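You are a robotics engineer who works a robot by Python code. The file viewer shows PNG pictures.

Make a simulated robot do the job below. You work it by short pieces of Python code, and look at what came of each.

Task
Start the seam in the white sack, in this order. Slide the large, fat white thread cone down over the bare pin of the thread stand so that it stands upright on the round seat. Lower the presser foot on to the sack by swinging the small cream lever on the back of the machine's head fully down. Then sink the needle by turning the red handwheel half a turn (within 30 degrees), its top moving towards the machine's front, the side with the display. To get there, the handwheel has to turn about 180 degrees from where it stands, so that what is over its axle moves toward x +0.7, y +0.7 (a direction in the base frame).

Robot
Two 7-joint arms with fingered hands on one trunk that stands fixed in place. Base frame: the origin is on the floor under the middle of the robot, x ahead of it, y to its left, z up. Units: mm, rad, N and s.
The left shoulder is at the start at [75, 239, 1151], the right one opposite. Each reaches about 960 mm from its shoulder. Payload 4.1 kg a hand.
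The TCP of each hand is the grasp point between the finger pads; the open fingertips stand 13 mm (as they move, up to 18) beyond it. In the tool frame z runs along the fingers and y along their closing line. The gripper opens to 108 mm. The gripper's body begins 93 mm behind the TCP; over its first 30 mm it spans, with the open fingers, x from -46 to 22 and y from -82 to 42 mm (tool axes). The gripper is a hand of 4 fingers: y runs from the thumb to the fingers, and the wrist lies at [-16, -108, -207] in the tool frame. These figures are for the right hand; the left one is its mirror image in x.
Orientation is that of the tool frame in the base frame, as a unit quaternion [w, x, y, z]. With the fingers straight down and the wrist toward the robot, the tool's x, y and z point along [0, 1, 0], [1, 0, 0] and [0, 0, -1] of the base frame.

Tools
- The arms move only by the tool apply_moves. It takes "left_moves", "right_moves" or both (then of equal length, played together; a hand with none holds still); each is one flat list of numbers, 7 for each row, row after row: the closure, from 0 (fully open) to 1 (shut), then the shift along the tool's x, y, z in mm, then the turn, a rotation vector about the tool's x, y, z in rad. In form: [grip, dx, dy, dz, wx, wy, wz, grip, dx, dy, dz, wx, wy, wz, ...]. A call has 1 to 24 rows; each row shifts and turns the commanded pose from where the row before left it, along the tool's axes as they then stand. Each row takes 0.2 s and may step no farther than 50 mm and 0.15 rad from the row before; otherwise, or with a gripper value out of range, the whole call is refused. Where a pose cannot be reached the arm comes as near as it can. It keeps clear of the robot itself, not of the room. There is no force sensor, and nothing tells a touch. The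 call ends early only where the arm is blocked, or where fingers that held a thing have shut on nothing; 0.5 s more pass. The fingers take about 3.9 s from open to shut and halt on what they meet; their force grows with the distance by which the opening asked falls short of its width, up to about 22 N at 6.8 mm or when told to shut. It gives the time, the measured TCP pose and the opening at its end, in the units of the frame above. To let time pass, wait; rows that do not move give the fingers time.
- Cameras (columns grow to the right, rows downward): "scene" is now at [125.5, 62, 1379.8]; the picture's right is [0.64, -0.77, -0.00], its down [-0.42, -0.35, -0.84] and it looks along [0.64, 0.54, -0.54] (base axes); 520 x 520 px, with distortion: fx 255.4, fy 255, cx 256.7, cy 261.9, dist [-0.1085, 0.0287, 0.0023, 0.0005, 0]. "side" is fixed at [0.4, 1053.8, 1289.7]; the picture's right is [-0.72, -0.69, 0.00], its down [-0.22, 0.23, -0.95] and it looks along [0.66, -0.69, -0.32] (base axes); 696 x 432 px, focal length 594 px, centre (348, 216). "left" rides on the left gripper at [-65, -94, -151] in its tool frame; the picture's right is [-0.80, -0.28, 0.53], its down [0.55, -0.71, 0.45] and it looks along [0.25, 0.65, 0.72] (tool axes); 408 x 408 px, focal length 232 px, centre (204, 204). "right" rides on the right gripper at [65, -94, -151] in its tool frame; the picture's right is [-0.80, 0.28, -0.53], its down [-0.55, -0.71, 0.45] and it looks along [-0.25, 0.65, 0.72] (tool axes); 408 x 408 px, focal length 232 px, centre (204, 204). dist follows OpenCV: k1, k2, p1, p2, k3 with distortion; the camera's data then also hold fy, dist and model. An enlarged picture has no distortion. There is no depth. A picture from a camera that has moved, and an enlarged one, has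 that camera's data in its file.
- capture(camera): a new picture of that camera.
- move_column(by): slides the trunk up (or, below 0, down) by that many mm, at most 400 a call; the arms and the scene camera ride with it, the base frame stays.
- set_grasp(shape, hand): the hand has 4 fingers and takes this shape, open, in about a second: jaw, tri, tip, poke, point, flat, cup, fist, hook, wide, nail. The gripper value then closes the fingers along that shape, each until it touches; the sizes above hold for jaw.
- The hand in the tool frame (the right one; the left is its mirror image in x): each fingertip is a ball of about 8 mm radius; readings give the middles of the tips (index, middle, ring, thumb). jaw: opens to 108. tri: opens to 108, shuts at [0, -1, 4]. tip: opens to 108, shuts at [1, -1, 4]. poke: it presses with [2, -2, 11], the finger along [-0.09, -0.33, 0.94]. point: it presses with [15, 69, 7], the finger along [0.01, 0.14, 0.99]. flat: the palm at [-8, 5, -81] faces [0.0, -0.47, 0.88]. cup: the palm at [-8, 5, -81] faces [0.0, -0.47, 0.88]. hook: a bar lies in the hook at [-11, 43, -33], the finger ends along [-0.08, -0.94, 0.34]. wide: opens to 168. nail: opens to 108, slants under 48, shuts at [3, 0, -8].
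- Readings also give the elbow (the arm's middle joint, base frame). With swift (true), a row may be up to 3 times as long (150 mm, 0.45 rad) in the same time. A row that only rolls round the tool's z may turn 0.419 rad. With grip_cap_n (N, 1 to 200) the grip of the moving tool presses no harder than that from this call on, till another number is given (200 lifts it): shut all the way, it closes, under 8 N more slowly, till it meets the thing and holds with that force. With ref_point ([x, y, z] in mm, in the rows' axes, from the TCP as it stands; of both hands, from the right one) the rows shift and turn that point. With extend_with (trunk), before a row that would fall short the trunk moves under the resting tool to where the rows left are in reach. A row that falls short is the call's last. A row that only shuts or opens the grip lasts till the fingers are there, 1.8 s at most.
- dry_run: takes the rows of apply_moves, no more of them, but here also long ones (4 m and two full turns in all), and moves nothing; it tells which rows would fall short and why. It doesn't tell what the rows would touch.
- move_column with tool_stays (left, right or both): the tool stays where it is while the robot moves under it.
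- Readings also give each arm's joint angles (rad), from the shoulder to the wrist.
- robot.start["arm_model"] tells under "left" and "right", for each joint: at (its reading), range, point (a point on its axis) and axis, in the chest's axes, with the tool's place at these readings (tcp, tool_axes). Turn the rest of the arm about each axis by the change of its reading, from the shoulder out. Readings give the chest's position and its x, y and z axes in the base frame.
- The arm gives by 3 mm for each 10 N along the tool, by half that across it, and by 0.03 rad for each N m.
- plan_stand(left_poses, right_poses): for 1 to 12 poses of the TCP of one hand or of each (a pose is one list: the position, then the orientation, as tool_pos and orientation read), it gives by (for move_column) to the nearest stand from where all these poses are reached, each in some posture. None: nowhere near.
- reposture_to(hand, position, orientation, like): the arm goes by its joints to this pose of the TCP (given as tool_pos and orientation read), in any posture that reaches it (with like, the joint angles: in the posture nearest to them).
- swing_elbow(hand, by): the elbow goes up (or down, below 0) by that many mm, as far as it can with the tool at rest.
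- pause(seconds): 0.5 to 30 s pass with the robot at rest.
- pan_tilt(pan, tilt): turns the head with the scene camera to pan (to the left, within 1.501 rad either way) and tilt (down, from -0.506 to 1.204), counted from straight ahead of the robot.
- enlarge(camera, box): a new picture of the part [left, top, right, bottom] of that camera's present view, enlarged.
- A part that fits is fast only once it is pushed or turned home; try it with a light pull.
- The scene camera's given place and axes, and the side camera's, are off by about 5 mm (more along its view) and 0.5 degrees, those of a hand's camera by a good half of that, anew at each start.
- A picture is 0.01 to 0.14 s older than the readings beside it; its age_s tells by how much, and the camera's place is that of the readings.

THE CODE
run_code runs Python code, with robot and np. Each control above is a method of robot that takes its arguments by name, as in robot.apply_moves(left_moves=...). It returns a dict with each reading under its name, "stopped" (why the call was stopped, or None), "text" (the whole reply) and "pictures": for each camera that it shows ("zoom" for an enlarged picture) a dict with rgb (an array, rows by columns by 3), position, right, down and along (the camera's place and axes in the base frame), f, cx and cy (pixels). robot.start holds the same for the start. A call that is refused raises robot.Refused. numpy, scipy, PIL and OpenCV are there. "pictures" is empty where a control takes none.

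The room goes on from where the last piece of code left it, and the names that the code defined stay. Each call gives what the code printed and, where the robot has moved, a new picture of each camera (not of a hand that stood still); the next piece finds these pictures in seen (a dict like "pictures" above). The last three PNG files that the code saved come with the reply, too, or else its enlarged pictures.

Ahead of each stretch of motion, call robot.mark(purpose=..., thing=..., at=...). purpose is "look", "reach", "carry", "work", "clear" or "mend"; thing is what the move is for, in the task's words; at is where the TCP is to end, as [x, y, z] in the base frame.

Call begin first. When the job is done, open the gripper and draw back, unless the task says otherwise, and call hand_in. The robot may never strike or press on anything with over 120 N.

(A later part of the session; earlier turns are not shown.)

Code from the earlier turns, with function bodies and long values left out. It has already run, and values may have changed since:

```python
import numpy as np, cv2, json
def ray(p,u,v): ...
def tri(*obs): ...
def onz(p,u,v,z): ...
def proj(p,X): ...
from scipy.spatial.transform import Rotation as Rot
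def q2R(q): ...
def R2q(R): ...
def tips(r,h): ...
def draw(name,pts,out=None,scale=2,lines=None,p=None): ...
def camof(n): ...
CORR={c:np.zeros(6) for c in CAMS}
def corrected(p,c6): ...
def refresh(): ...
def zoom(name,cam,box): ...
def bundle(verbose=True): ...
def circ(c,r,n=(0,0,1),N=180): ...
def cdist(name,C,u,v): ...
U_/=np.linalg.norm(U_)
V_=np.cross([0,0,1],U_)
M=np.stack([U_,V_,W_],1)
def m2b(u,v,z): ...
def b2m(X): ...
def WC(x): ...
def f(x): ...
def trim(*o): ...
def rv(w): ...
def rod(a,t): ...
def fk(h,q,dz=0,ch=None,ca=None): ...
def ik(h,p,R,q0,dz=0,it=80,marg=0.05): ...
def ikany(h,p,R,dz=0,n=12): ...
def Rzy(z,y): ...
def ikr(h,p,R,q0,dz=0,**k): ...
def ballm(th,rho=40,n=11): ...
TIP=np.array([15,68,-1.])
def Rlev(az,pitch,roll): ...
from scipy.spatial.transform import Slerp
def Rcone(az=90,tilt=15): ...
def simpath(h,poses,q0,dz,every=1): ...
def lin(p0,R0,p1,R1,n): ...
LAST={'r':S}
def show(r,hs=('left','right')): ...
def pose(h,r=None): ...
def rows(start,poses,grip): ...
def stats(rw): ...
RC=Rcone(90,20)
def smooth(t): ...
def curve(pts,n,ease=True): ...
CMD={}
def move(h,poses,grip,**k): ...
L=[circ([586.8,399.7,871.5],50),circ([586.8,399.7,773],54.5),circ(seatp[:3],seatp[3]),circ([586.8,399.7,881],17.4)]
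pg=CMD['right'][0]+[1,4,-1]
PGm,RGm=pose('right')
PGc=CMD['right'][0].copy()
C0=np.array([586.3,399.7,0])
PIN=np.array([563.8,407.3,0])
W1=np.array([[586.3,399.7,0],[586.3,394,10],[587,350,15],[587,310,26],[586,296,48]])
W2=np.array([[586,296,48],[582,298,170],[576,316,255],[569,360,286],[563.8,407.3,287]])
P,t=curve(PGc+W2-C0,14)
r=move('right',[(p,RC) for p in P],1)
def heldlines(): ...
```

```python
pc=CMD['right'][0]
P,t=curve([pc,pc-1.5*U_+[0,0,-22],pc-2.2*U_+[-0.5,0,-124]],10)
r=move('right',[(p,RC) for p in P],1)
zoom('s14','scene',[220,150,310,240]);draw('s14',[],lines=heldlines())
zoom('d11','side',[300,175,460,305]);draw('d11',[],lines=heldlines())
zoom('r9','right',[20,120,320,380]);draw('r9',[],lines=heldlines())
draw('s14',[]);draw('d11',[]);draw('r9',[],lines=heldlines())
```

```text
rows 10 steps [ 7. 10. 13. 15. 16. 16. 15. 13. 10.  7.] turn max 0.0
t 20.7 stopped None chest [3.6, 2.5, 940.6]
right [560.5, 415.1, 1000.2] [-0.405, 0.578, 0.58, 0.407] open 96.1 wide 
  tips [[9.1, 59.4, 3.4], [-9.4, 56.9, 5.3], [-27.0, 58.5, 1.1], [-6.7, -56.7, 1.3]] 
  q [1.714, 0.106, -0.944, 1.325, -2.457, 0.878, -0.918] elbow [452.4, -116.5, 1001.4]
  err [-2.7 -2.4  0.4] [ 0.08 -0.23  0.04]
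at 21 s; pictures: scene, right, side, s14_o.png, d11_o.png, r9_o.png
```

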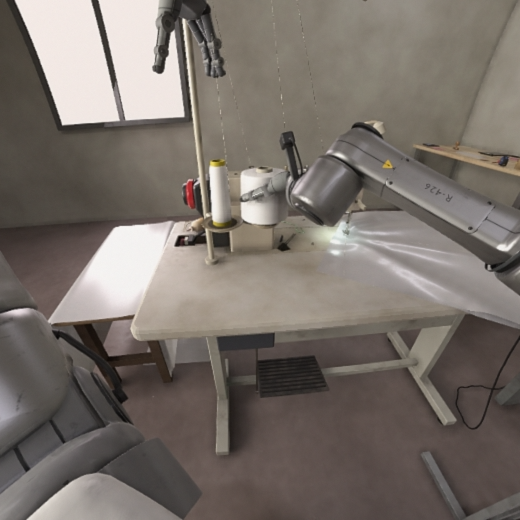

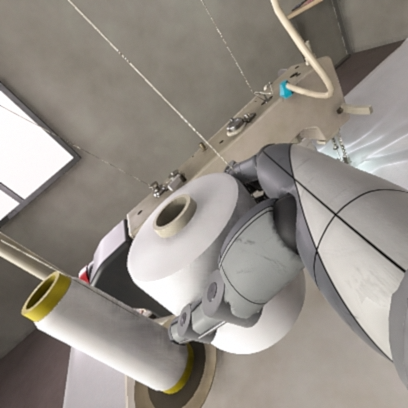

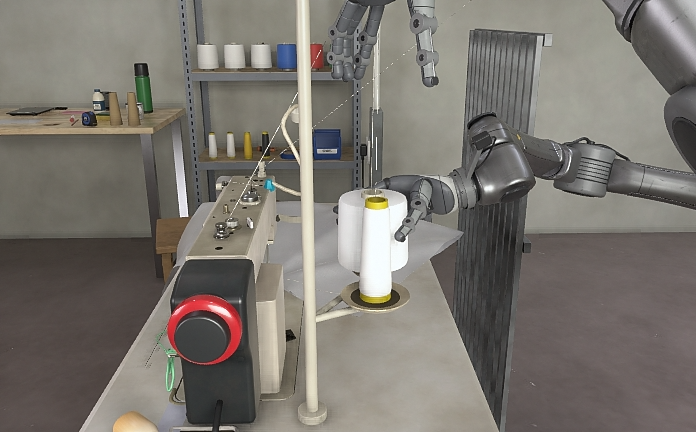

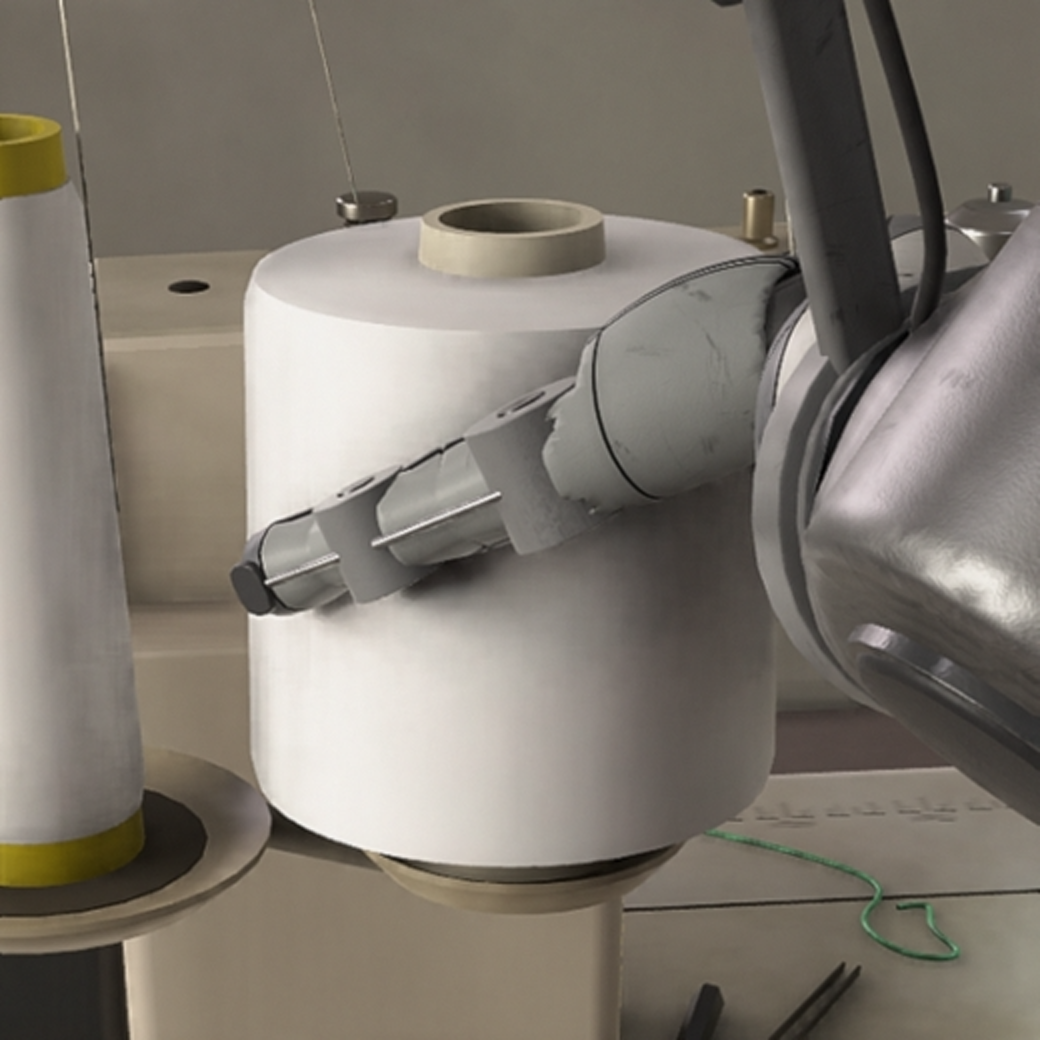

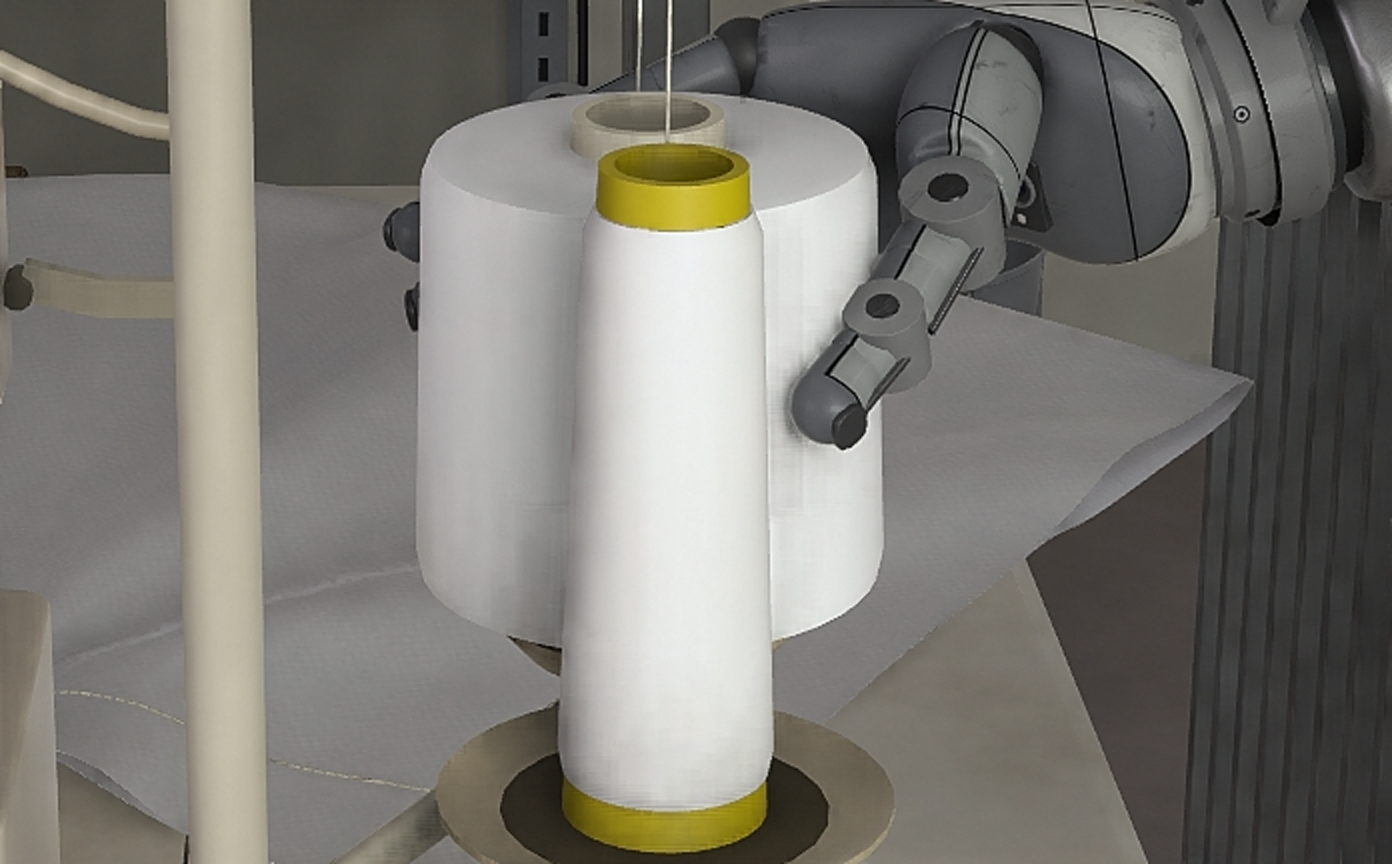

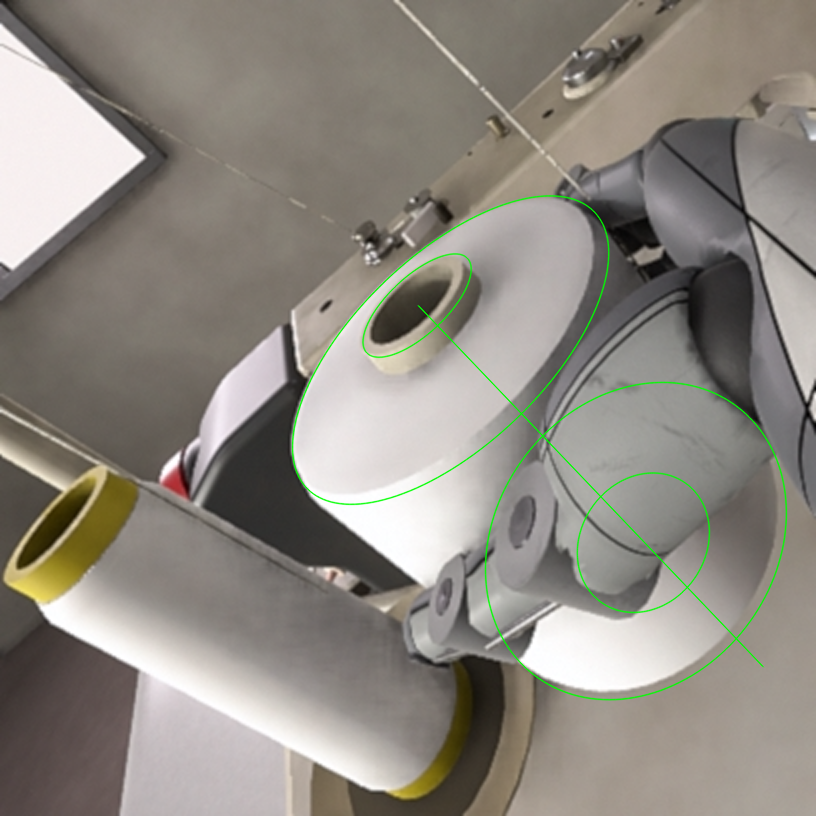

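```python
pc=CMD['right'][0]+1.2*U_+[0,0,-2]
END=np.array([600,285,1003.])
r=move('right',[(pc,RC)],1)
robot.mark(purpose='clear',thing='large white thread cone',at=[float(x) for x in END])
P,t=curve([pc,pc+[0,-45,4],pc+[8,-90,7],END],7)
r=move('right',[(pc,RC)]+[(p,RC) for p in P],0.2)
zoom('s15','scene',[215,150,305,240]);draw('s15',[])
zoom('d12','side',[300,175,460,305])
zoom('r10','right',[0,60,408,408]);draw('r10',[])
draw('s15',[]);draw('d12',[]);draw('r10',[])
```

```text
rows 1 steps [2.] turn max 0.0
t 21.4 stopped None chest [3.4, 2.3, 940.7]
right [560.1, 415.4, 998.1] [-0.405, 0.577, 0.58, 0.407] open 96.3 wide 
  tips [[10.5, 60.0, 3.0], [-9.4, 56.9, 5.3], [-26.0, 58.2, 0.3], [-7.6, -58.3, 1.5]] 
  q [1.709, 0.11, -0.946, 1.332, -2.463, 0.878, -0.915] elbow [456.1, -114.5, 1003.1]
  err [-4.  -1.2  0.3] [ 0.12 -0.27  0.11]
rows 8 steps [ 0. 12. 20. 25. 27. 24. 21. 13.] turn max 0.0
t 24.5 stopped None chest [2.7, 2.8, 940.0]
right [597.6, 285.7, 1002.6] [-0.405, 0.578, 0.58, 0.406] open 134.2 wide 
  tips [[9.0, 74.9, -3.7], [-9.6, 75.2, -3.8], [-26.9, 76.2, -8.3], [-9.8, -75.0, -4.2]] 
  q [1.593, 0.419, -0.937, 1.581, -2.32, 0.845, -1.0] elbow [474.7, -242.8, 993.2]
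  err [-2.4  0.7 -0.4] [ 0.01 -0.16  0.09]
at 25 s; pictures: scene, right, side, s15_o.png, d12_o.png, r10_o.png
```

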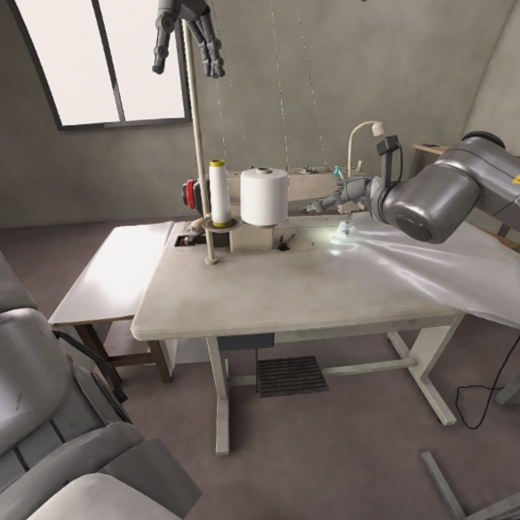

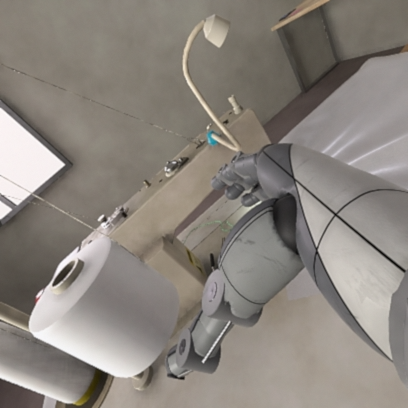

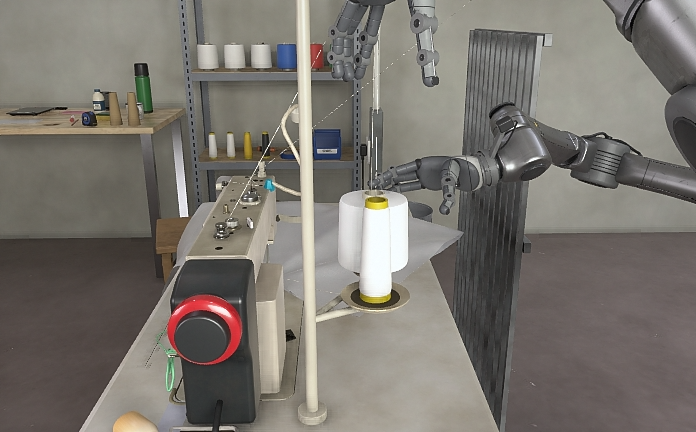

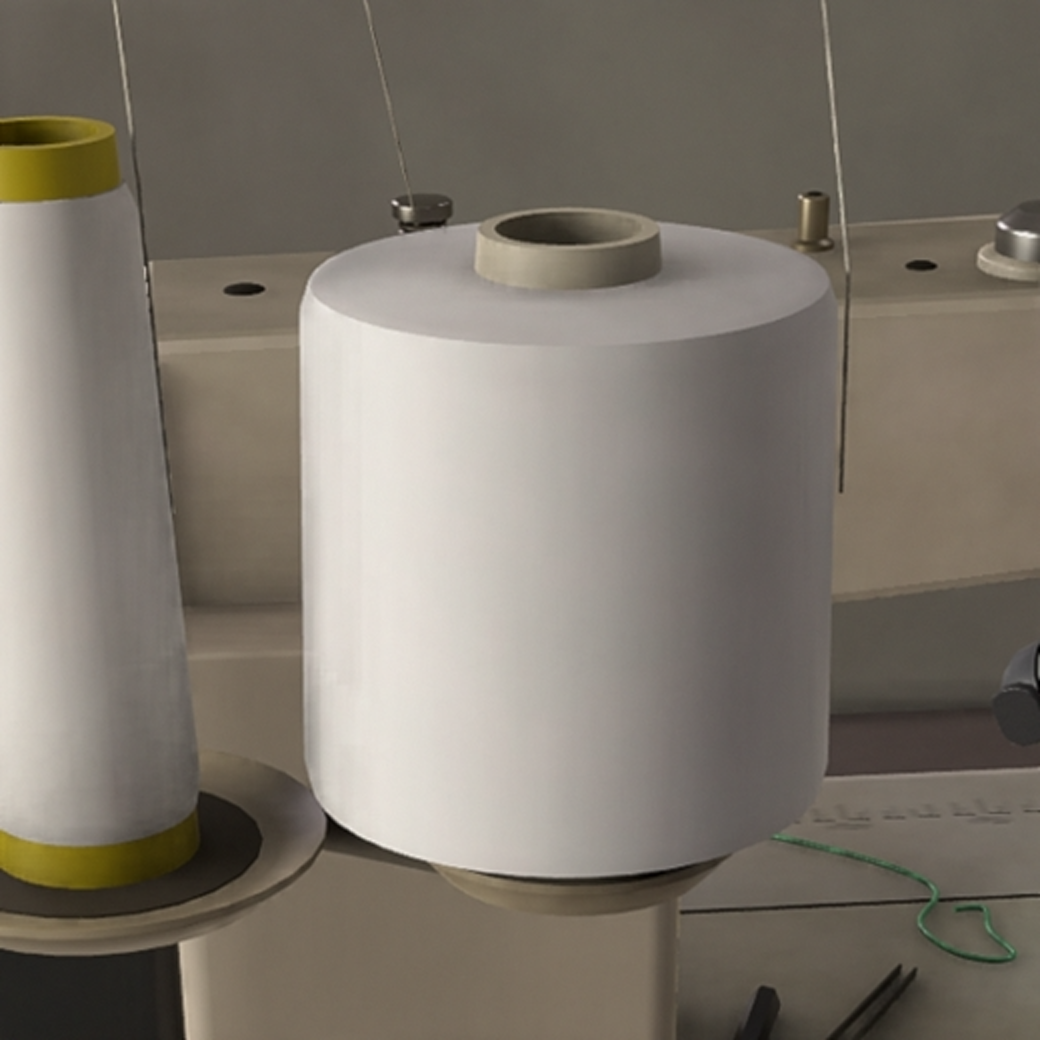

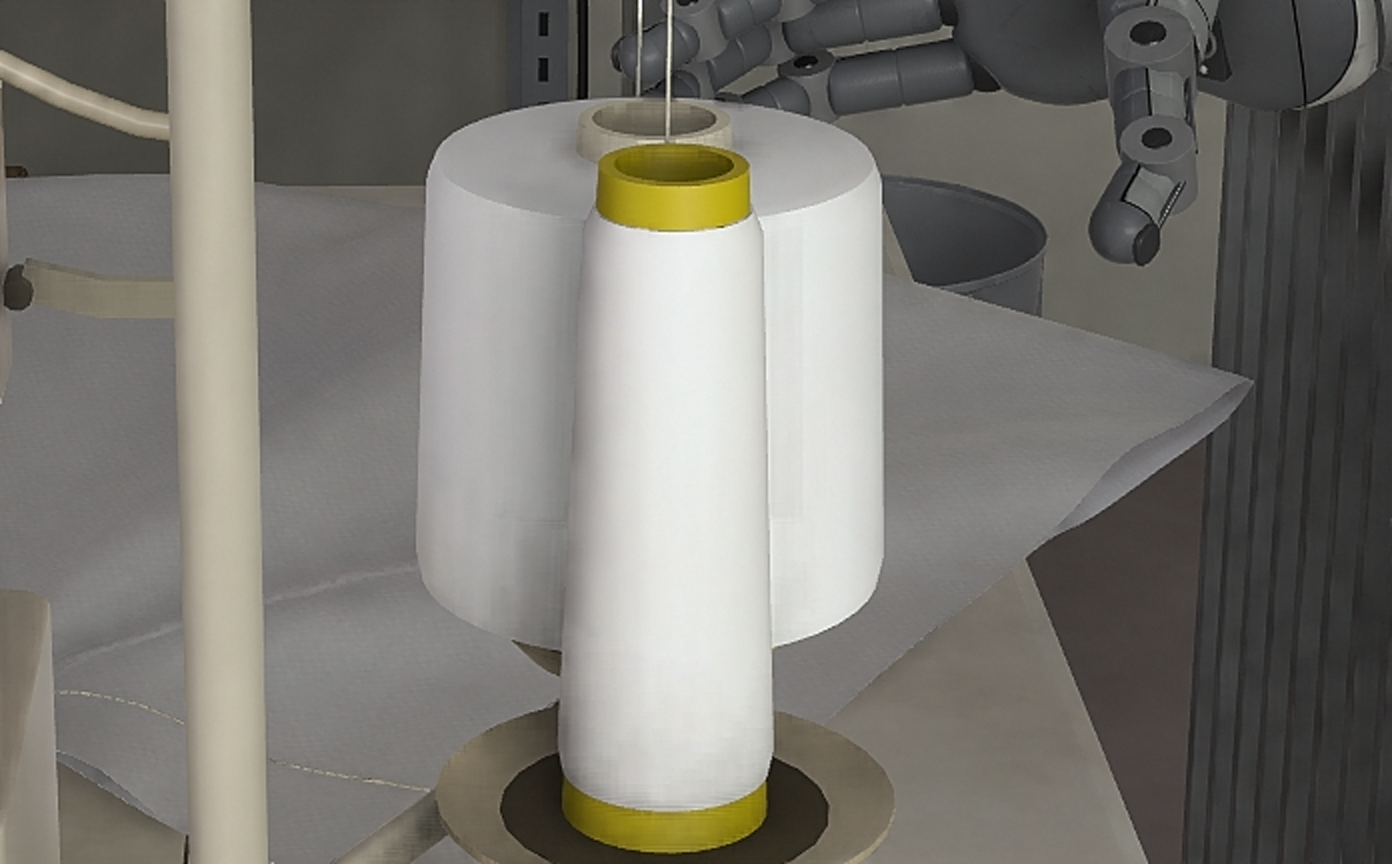

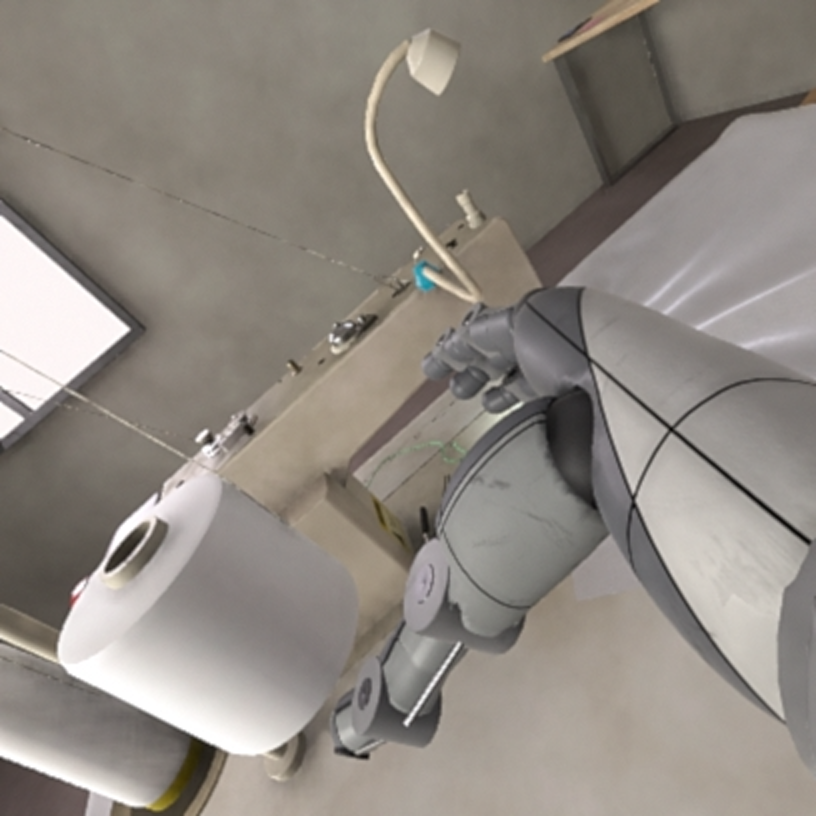

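View /workdir/runs/start0/r8.png

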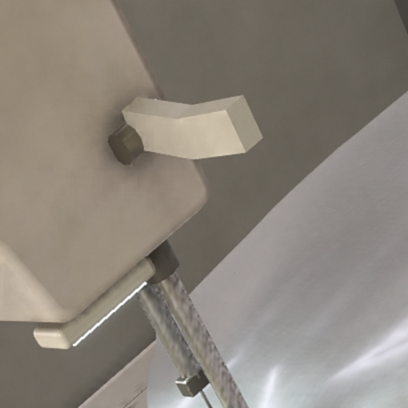

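```python
print('tip top L',trim(('s7',341,292),('r2',256,263),('r8',227,109),('s11',373,239)))
print('tip top R',trim(('s7',357,291),('r2',280,264),('r8',244,95),('s11',389,238)))
print('tip bot L',trim(('s7',336,322),('r2',247,290),('r8',246,152),('s11',366,271),('r5',256,38.5)))
print('tip bot R',trim(('s7',352,321),('r2',272,292),('r8',263,137),('s11',382,270),('r5',269,27.5)))
print('root top L',trim(('s7',294,211),('r2',219,102),('d3',291,240),('r8',122,111),('s11',319,179),('r5',137,36)))
print('kink top L',trim(('d3',338,255),('r8',178,117),('s11',347,216),('r5',191,25.5)))
print('kink bot L',trim(('d3',338,284),('r8',196,160),('s11',339,248),('r5',201,64)))
print('piv L',trim(('s7',273,228),('d3',283,261),('r8',118,149),('s11',298,199),('r5',131,69)))
print('head bottom R',trim(('s11',332,268),('r8',206,203),('r5',188,126)))
print('lamp bend',trim(('s2',196,268),('r1',107,228),('l2',273,157),('s11',240,60)))
qR=LAST['r']['right_joint angles']
for az,pitch,roll in [(60,45,40),(55,45,30),(50,50,20),(45,50,10),(55,40,40)]:
    RL=Rlev(az,pitch,roll);print(az,pitch,roll,np.degrees(Rot.from_matrix(RL@RC.T).magnitude()).round())
    poses=lin(CMD['right'][0],RC,M@(ballm(0)+[0,0,15])-RL@TIP,RL,10)+[(M@ballm(t)-RL@TIP,RL) for t in range(0,91,10)]
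    simpath('right',poses,qR,-210,10)
    for th in (0,85):
        p=M@ballm(th)-RL@TIP
        print('   ',th,{k:b2m(p+RL@np.array(v)).round().tolist() for k,v in dict(cam=[65,-94,-151],thumb=[0,-50,-50],thumbtip=[0,-10,-15],knuck=[15,40,-90],ring=[-40,30,-40],wrist=[-16,-108,-207]).items()})
```

```text
tip top L (array([419.8, 810.5, 902. ]), array([870.2, 275.5, 902. ]), [0.3, 0.5, 1.2, 0.7])
tip top R (array([425.7, 810.6, 902. ]), array([874.4, 271.4, 902. ]), [0.3, 0.4, 1.2, 0.7])
tip bot L (array([420.1, 812. , 889.1]), array([871.5, 276.4, 889.1]), [1.6, 0.3, 1.4, 1.2, 1.5])
tip bot R (array([426.1, 812. , 889.2]), array([875.7, 272.1, 889.2]), [1.5, 0.5, 1.4, 1.1, 1.6])
root top L (array([419.6, 858.9, 907.4]), array([904.3, 309.8, 907.4]), [1.4, 0.5, 0.5, 1.4, 1.0, 1.6])
kink top L (array([424. , 841.3, 900.2]), array([895. , 294.3, 900.2]), [1.0, 1.3, 1.7, 1.0])
kink bot L (array([423.7, 841.7, 887.9]), array([895. , 294.8, 887.9]), [0.3, 1.4, 1.9, 0.8])
piv L (array([414.2, 861.2, 899.5]), array([902.1, 315.3, 899.5]), [1.9, 0.8, 1.1, 1.2, 1.2])
head bottom R (array([439.2, 873.8, 866.1]), array([928.7, 306.5, 866.1]), [2.2, 2.1, 0.2])
lamp bend (array([352.6, 795.4, 971.7]), array([812. , 312.4, 971.7]), [0.8, 1.2, 0.5, 0.7])
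60 45 40 48.0
0 [623. 282. 991.] [ 1.61  0.42 -0.98  1.52 -2.3   0.8  -1.09] 0.0 0.0 elb [ 474. -244.  998.] wr [ 506.   83. 1053.]
10 [832. 260. 865.] [ 1.68  0.22 -1.35  0.75 -2.19  0.32 -1.89] 0.0 0.0 elb [ 467. -159.  989.] wr [671. 101. 947.]
19 [852. 280. 814.] [ 1.59  0.04 -1.38  0.4  -1.65  0.15 -2.5 ] 0.0 0.0 elb [ 453. -105.  935.] wr [691. 122. 896.]
    0 {'cam': [331.0, 620.0, 950.0], 'thumb': [389.0, 704.0, 873.0], 'thumbtip': [402.0, 755.0, 870.0], 'knuck': [427.0, 742.0, 957.0], 'ring': [460.0, 756.0, 891.0], 'wrist': [404.0, 552.0, 945.0]}
    85 {'cam': [331.0, 645.0, 900.0], 'thumb': [389.0, 729.0, 823.0], 'thumbtip': [402.0, 781.0, 820.0], 'knuck': [427.0, 767.0, 907.0], 'ring': [460.0, 782.0, 841.0], 'wrist': [404.0, 578.0, 895.0]}
55 45 30 55.0
0 [624. 282. 990.] [ 1.61  0.43 -0.98  1.52 -2.31  0.8  -1.1 ] 0.0 0.0 elb [ 474. -245.  998.] wr [ 506.   83. 1053.]
10 [838. 255. 861.] [ 1.69  0.22 -1.4   0.76 -2.3   0.27 -1.86] 0.0 0.0 elb [ 467. -159.  993.] wr [674.  96. 938.]
19 [858. 275. 810.] [ 1.83 -0.05 -2.26  0.39 -1.84 -0.04 -1.45] 0.0 0.0 elb [435. -63. 990.] wr [695. 116. 887.]
    0 {'cam': [334.0, 616.0, 934.0], 'thumb': [398.0, 703.0, 866.0], 'thumbtip': [409.0, 755.0, 866.0], 'knuck': [424.0, 741.0, 955.0], 'ring': [464.0, 758.0, 894.0], 'wrist': [410.0, 551.0, 936.0]}
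    85 {'cam': [334.0, 641.0, 884.0], 'thumb': [398.0, 729.0, 816.0], 'thumbtip': [409.0, 781.0, 816.0], 'knuck': [424.0, 766.0, 905.0], 'ring': [464.0, 783.0, 844.0], 'wrist': [410.0, 577.0, 886.0]}
50 50 20 62.0
0 [624. 281. 991.] [ 1.61  0.43 -0.99  1.51 -2.29  0.79 -1.12] 0.0 0.0 elb [ 473. -245. 1001.] wr [ 508.   82. 1055.]
10 [841. 247. 864.] [ 1.7   0.22 -1.44  0.69 -1.91  0.25 -2.35] 0.0 0.0 elb [ 467. -159.  995.] wr [680.  93. 956.]
19 [861. 267. 813.] [ 1.56  0.04 -1.28  0.4  -1.57  0.17 -2.95] 2.7 0.007 elb [ 454. -111.  929.] wr [697. 113. 904.]
    0 {'cam': [340.0, 614.0, 937.0], 'thumb': [408.0, 700.0, 872.0], 'thumbtip': [418.0, 752.0, 869.0], 'knuck': [421.0, 744.0, 960.0], 'ring': [468.0, 759.0, 904.0], 'wrist': [417.0, 553.0, 954.0]}
    85 {'cam': [340.0, 639.0, 887.0], 'thumb': [408.0, 725.0, 822.0], 'thumbtip': [418.0, 778.0, 819.0], 'knuck': [421.0, 770.0, 910.0], 'ring': [468.0, 784.0, 854.0], 'wrist': [417.0, 579.0, 904.0]}
45 50 10 69.0
0 [625. 281. 991.] [ 1.62  0.43 -0.99  1.51 -2.28  0.79 -1.13] 0.0 0.0 elb [ 473. -246. 1002.] wr [ 508.   81. 1055.]
10 [846. 241. 864.] [ 1.7   0.22 -1.49  0.67 -1.77  0.19 -2.58] 0.0 0.0 elb [ 467. -160.  994.] wr [686.  87. 954.]
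18 [862. 257. 815.] [ 1.58  0.1  -1.39  0.48 -1.57  0.13 -2.95] 4.0 0.012 elb [ 460. -128.  939.] wr [695. 103. 905.]
19 [867. 262. 813.] [ 1.58  0.08 -1.39  0.45 -1.57  0.13 -2.95] 7.5 0.022 elb [ 458. -121.  937.] wr [695. 108. 902.]
    0 {'cam': [347.0, 610.0, 927.0], 'thumb': [418.0, 699.0, 870.0], 'thumbtip': [425.0, 752.0, 869.0], 'knuck': [419.0, 744.0, 959.0], 'ring': [472.0, 761.0, 909.0], 'wrist': [424.0, 553.0, 952.0]}
    85 {'cam': [347.0, 636.0, 877.0], 'thumb': [418.0, 725.0, 820.0], 'thumbtip': [425.0, 778.0, 819.0], 'knuck': [419.0, 769.0, 910.0], 'ring': [472.0, 787.0, 859.0], 'wrist': [424.0, 578.0, 902.0]}
55 40 40 48.0
0 [623. 283. 990.] [ 1.6   0.42 -0.97  1.53 -2.33  0.82 -1.07] 0.0 0.0 elb [ 474. -243.  996.] wr [ 503.   85. 1052.]
10 [833. 267. 861.] [ 1.63  0.19 -1.25  0.86 -2.7   0.46 -1.45] 0.0 0.0 elb [ 467. -155.  974.] wr [655. 118. 925.]
19 [853. 288. 810.] [ 1.61  0.03 -1.28  0.56 -2.72  0.3  -1.46] 0.0 0.0 elb [ 452. -100.  946.] wr [676. 139. 874.]
    0 {'cam': [314.0, 626.0, 935.0], 'thumb': [378.0, 710.0, 864.0], 'thumbtip': [396.0, 761.0, 865.0], 'knuck': [421.0, 738.0, 950.0], 'ring': [454.0, 755.0, 885.0], 'wrist': [381.0, 553.0, 923.0]}
    85 {'cam': [314.0, 651.0, 885.0], 'thumb': [378.0, 736.0, 814.0], 'thumbtip': [396.0, 786.0, 815.0], 'knuck': [421.0, 764.0, 900.0], 'ring': [454.0, 780.0, 835.0], 'wrist': [381.0, 579.0, 873.0]}
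at 25 s; pictures: none, as the robot has not moved
```

```python
PIV=np.array([423.5,861.3,899.5])
RL=Rlev(60,45,40)
robot.mark(purpose='reach',thing='small cream presser foot lever',at=[float(x) for x in M@ballm(0,41,10.5)-RL@TIP])
r=robot.set_grasp(shape='point',hand='right');show(r,['right'])
HOV=M@(ballm(0,41,10.5)+[0,0,11])-RL@TIP+[2,0,0]
pc=CMD['right'][0]
P,t=curve([pc,m2b(330,680,955),HOV-25*V_-12*U_+[0,0,22],HOV],12)
sl=Slerp([0,1],Rot.from_matrix([RC,RL]))
poses=[(p,sl(min(1,ti/0.85)).as_matrix()) for p,ti in zip(P,t)]
print([b2m(p+R@TIP).round().tolist() for p,R in poses])
arc=[(M@ballm(th,41,10.5)-RL@TIP+[2,0,0],RL) for th in range(0,91,10)]
d=robot.dry_run(right_moves=rows(CMD['right'],poses+arc,0));print(d['text'])
```

```text
t 26.1 stopped None chest [2.7, 2.8, 940.0]
right [597.3, 285.7, 1002.7] [-0.405, 0.578, 0.58, 0.406] open 0.0 point 
  tips [[16.2, 72.3, -1.6], [-9.7, -8.7, -58.1], [-26.5, -11.2, -61.1], [11.1, 36.7, -29.6]] 
  q [1.593, 0.419, -0.937, 1.581, -2.32, 0.846, -1.0] elbow [474.7, -242.8, 993.2]
[[278.0, 681.0, 1016.0], [293.0, 686.0, 1013.0], [312.0, 694.0, 1009.0], [332.0, 704.0, 1003.0], [351.0, 717.0, 996.0], [367.0, 734.0, 987.0], [382.0, 753.0, 976.0], [395.0, 771.0, 964.0], [406.0, 787.0, 951.0], [416.0, 801.0, 939.0], [422.0, 813.0, 928.0], [425.0, 822.0, 921.0]]
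every row is in reach
right fingertips at the last pose, as now bent (base frame): [[904.0, 303.0, 862.0], [830.0, 237.0, 846.0], [833.0, 221.0, 839.0], [868.0, 278.0, 860.0]]
at 26 s; pictures: scene, right, side
```

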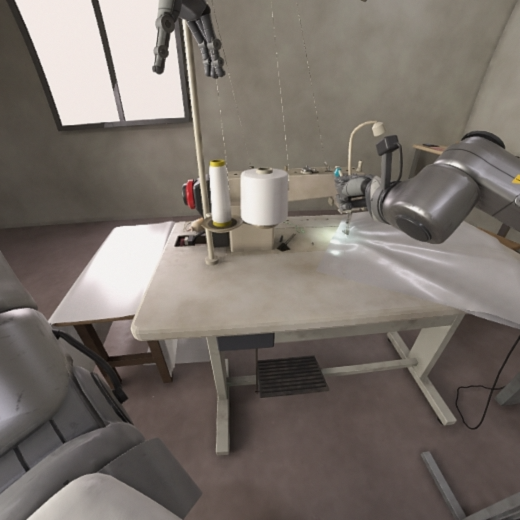

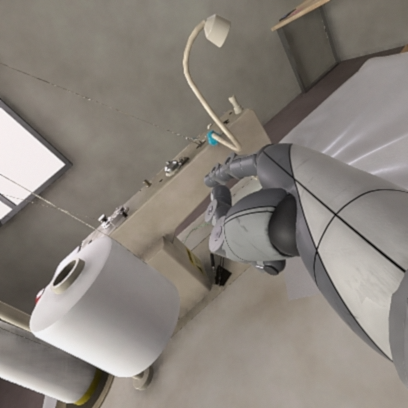

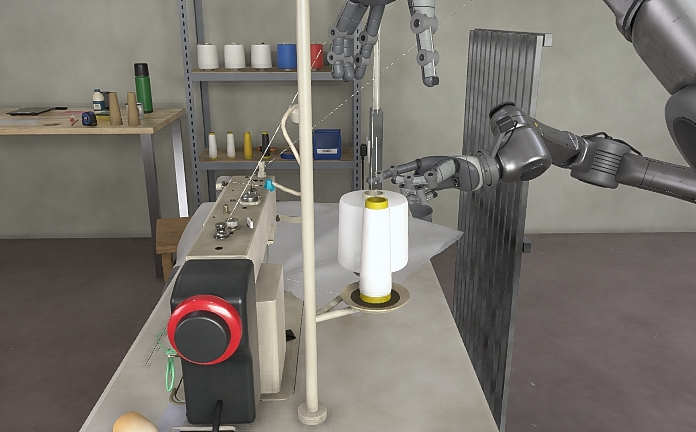

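```python
TIP=np.array([15.5,70,-1.3])
HOV=M@(ballm(0,41,10.5)+[0,0,11])-RL@TIP+[2,0,0]
P,t=curve([pc,m2b(335,675,952),HOV-25*V_-10*U_+[0,0,20],HOV],12)
poses=[(p,sl(min(1,ti/0.85)).as_matrix()) for p,ti in zip(P,t)]
r=move('right',poses,0)
print(b2m(tips(r,'right')).round(1))
def zat(name,cam,X,half):
    p=robot.capture(camera=cam)['pictures'][cam];uv=proj(corrected(p,CORR[cam]),X);H,W=p['rgb'].shape[:2]
    hx=half*W/H
    l=int(np.clip(uv[0]-hx,0,W-2*hx));t_=int(np.clip(uv[1]-half,0,H-2*half))
    return zoom(name,cam,[l,t_,l+int(2*hx),t_+2*half])
LV=m2b(423,830,895)
zat('r11','right',LV,55);zat('l8','left',LV,34);zat('s16','scene',LV,43);zat('d13','side',LV,36)
pts=[tips(r,'right')[0],m2b(419.8,810.5,902),m2b(425.7,810.6,902)]
draw('r11',pts);draw('l8',pts);draw('d13',pts)
```

```text
rows 12 steps [12. 19. 24. 27. 28. 29. 30. 29. 27. 22. 18. 12.] turn max 0.108
t 29.0 stopped None chest [3.0, 3.1, 940.0]
right [828.9, 258.7, 874.8] [-0.032, 0.528, 0.758, 0.382] open 103.8 point 
  tips [[14.9, 66.4, 0.4], [-10.9, -7.3, -60.7], [-27.3, -11.2, -68.3], [10.3, 35.6, -29.1]] 
  q [1.689, 0.23, -1.356, 0.764, -2.178, 0.323, -1.892] elbow [469.5, -161.1, 995.7]
  err [-2.1  0.4 -0.3] [-0.06 -0.25  0.18]
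[[421.2 819.  917.4]
 [419.5 720.3 908.8]
 [433.2 708.5 904.6]
 [415.9 776.5 919.4]]
at 29 s; pictures: scene, right, side, r11_o.png, l8_o.png, d13_o.png
```

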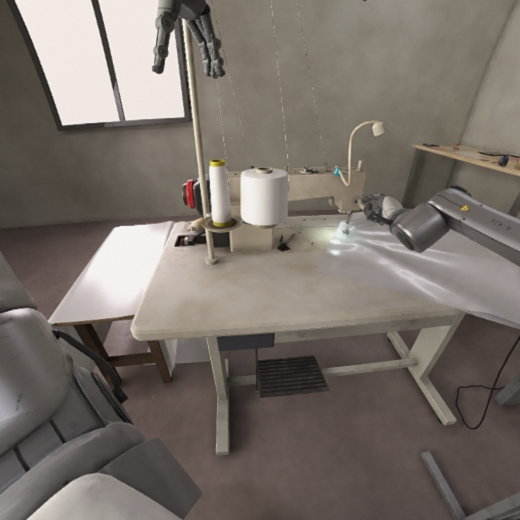

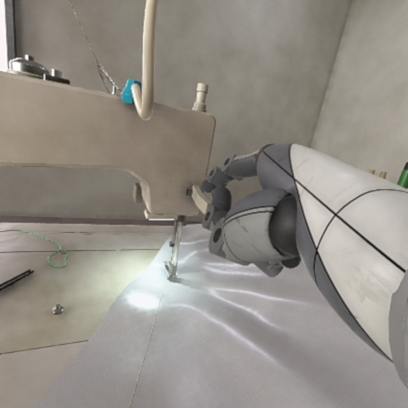

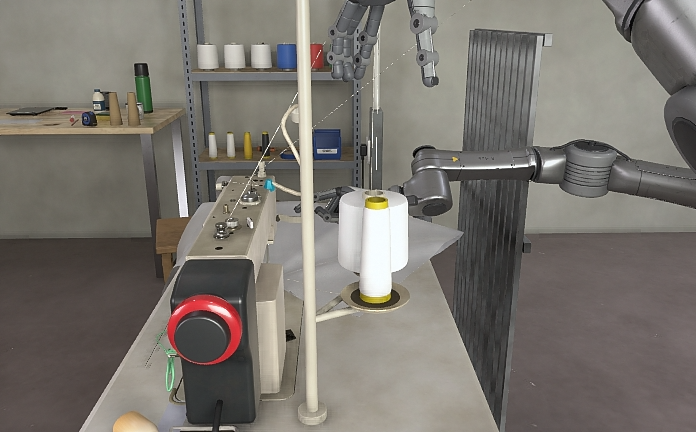

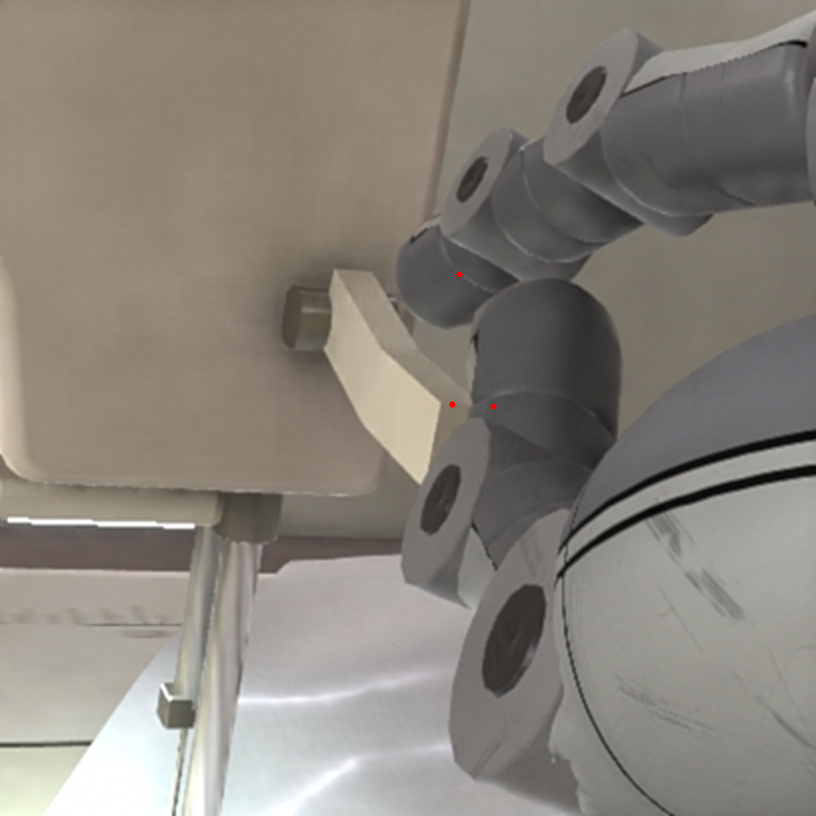

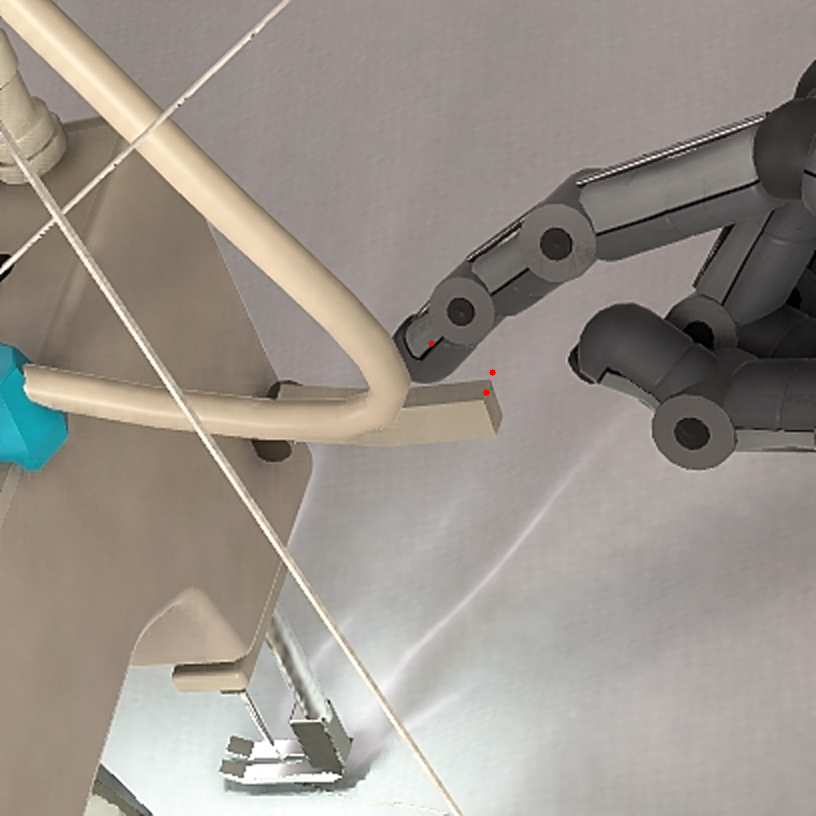

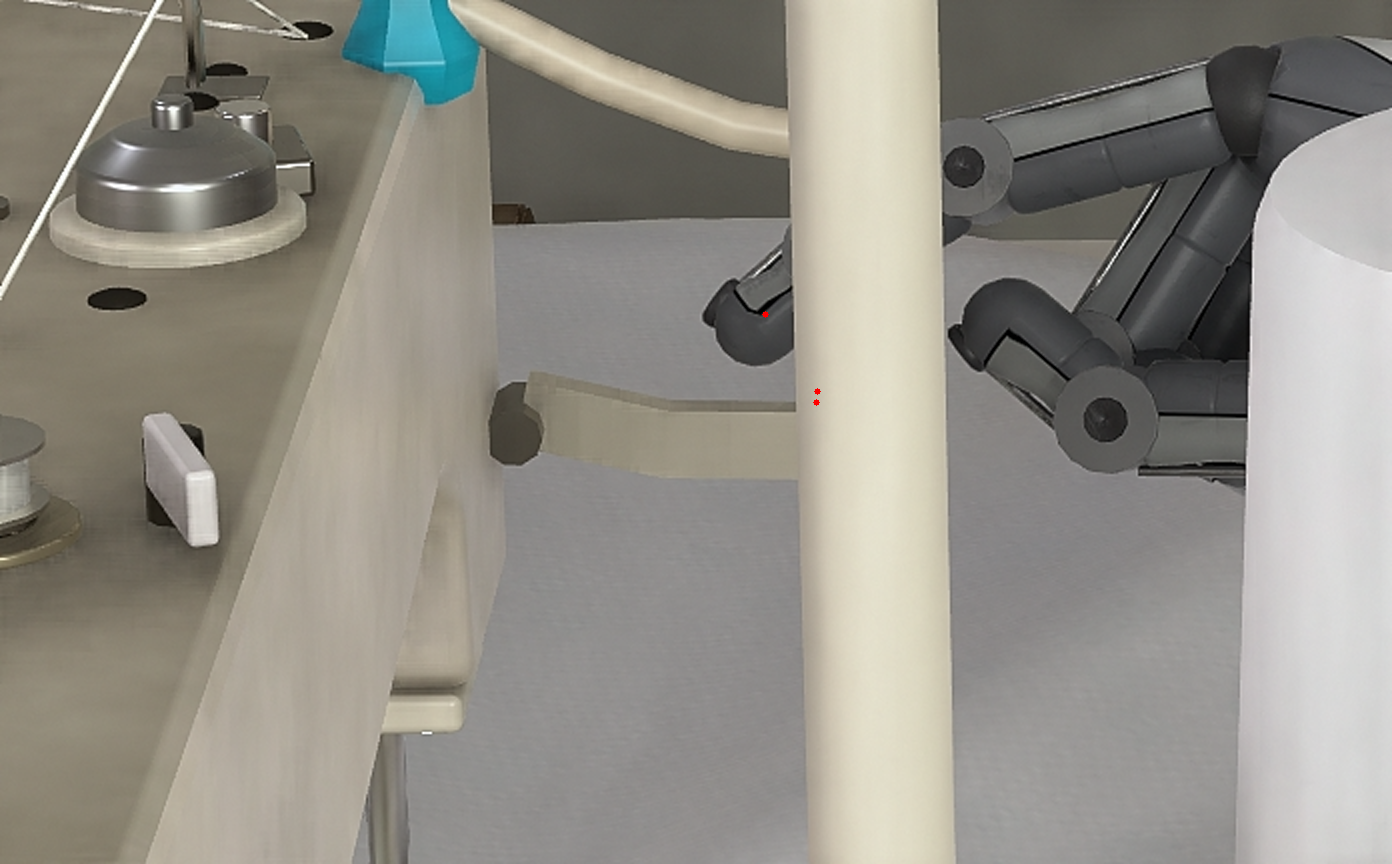

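```python
b=trim(('r11',223.5,138),('l8',212,174),('d13',378,163));print('ball',b)
tl=trim(('r11',220,200),('l8',242.5,199.5));print('tipL',tl)
rt=trim(('r11',167,135),('l8',139,193),('d13',265,190));print('rootL',rt)
print('piv',trim(('r11',145,159),('l8',136,222),('d13',256.5,218)))
print('kink',trim(('r11',190,171),('d13',334,205)))
```

```text
ball (array([420.5, 820.7, 916.4]), array([877.9, 282.2, 916.4]), [0.4, 0.5, 0.7])
tipL (array([417.6, 809.9, 902.5]), array([868.2, 276.6, 902.5]), [0.1, 0.1])
rootL (array([420.3, 859.1, 907.8]), array([904.9, 309.5, 907.8]), [1.6, 2.6, 1.6])
piv (array([414. , 861.5, 898.7]), array([902.2, 315.7, 898.7]), [0.6, 0.9, 0.7])
kink (array([418.5, 835.9, 902.1]), array([887.2, 294.4, 902.1]), [0.9, 0.9])
at 29 s; pictures: none, as the robot has not moved
```

```python
B0=np.array([420.5,820.7,916.4]);PC0=CMD['right'][0].copy()
PIV=np.array([421.2,861.5,899.0])
def levpose(th,rho=41,n=11): return (PC0+M@(ballm(th,rho,n)-B0),RL)
robot.mark(purpose='work',thing='small cream presser foot lever',at=[float(x) for x in levpose(70)[0]])
r=move('right',[levpose(th) for th in (0,8,17,26,35,43,50)],0)
print(b2m(tips(r,'right')).round(1),ballm(50,41,11))
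def levlook(i):
    LV=m2b(423,845,870)
    zat(f'r2{i}','right',m2b(423,865,845),70);zat(f'l2{i}','left',LV,34);zat(f's2{i}','scene',m2b(423,865,835),30);zat(f'd2{i}','side',LV,36)
    draw(f'r2{i}',[]);draw(f's2{i}',[]);draw(f'd2{i}',[])
levlook(0)
```

```text
rows 7 steps [6. 6. 7. 7. 7. 6. 5.] turn max 0.0
t 30.9 stopped None chest [2.6, 2.8, 940.0]
right [834.2, 263.1, 836.1] [-0.032, 0.526, 0.757, 0.385] open 0.2 point 
  tips [[15.0, 69.2, 0.1], [-10.9, -7.3, -60.7], [-27.3, -11.2, -68.3], [10.3, 35.6, -29.1]] 
  q [1.641, 0.178, -1.356, 0.698, -2.255, 0.269, -1.859] elbow [464.9, -148.3, 969.7]
  err [-1.6  1.1  2.7] [ 0.25 -0.52  0.28]
[[423.1 827.3 880.9]
 [420.3 726.9 869.7]
 [433.9 715.2 865.4]
 [416.6 783.1 880.8]] [421.2        826.71921913 874.66284154]
at 31 s; pictures: scene, right, side, r20_o.png, s20_o.png, d20_o.png
```

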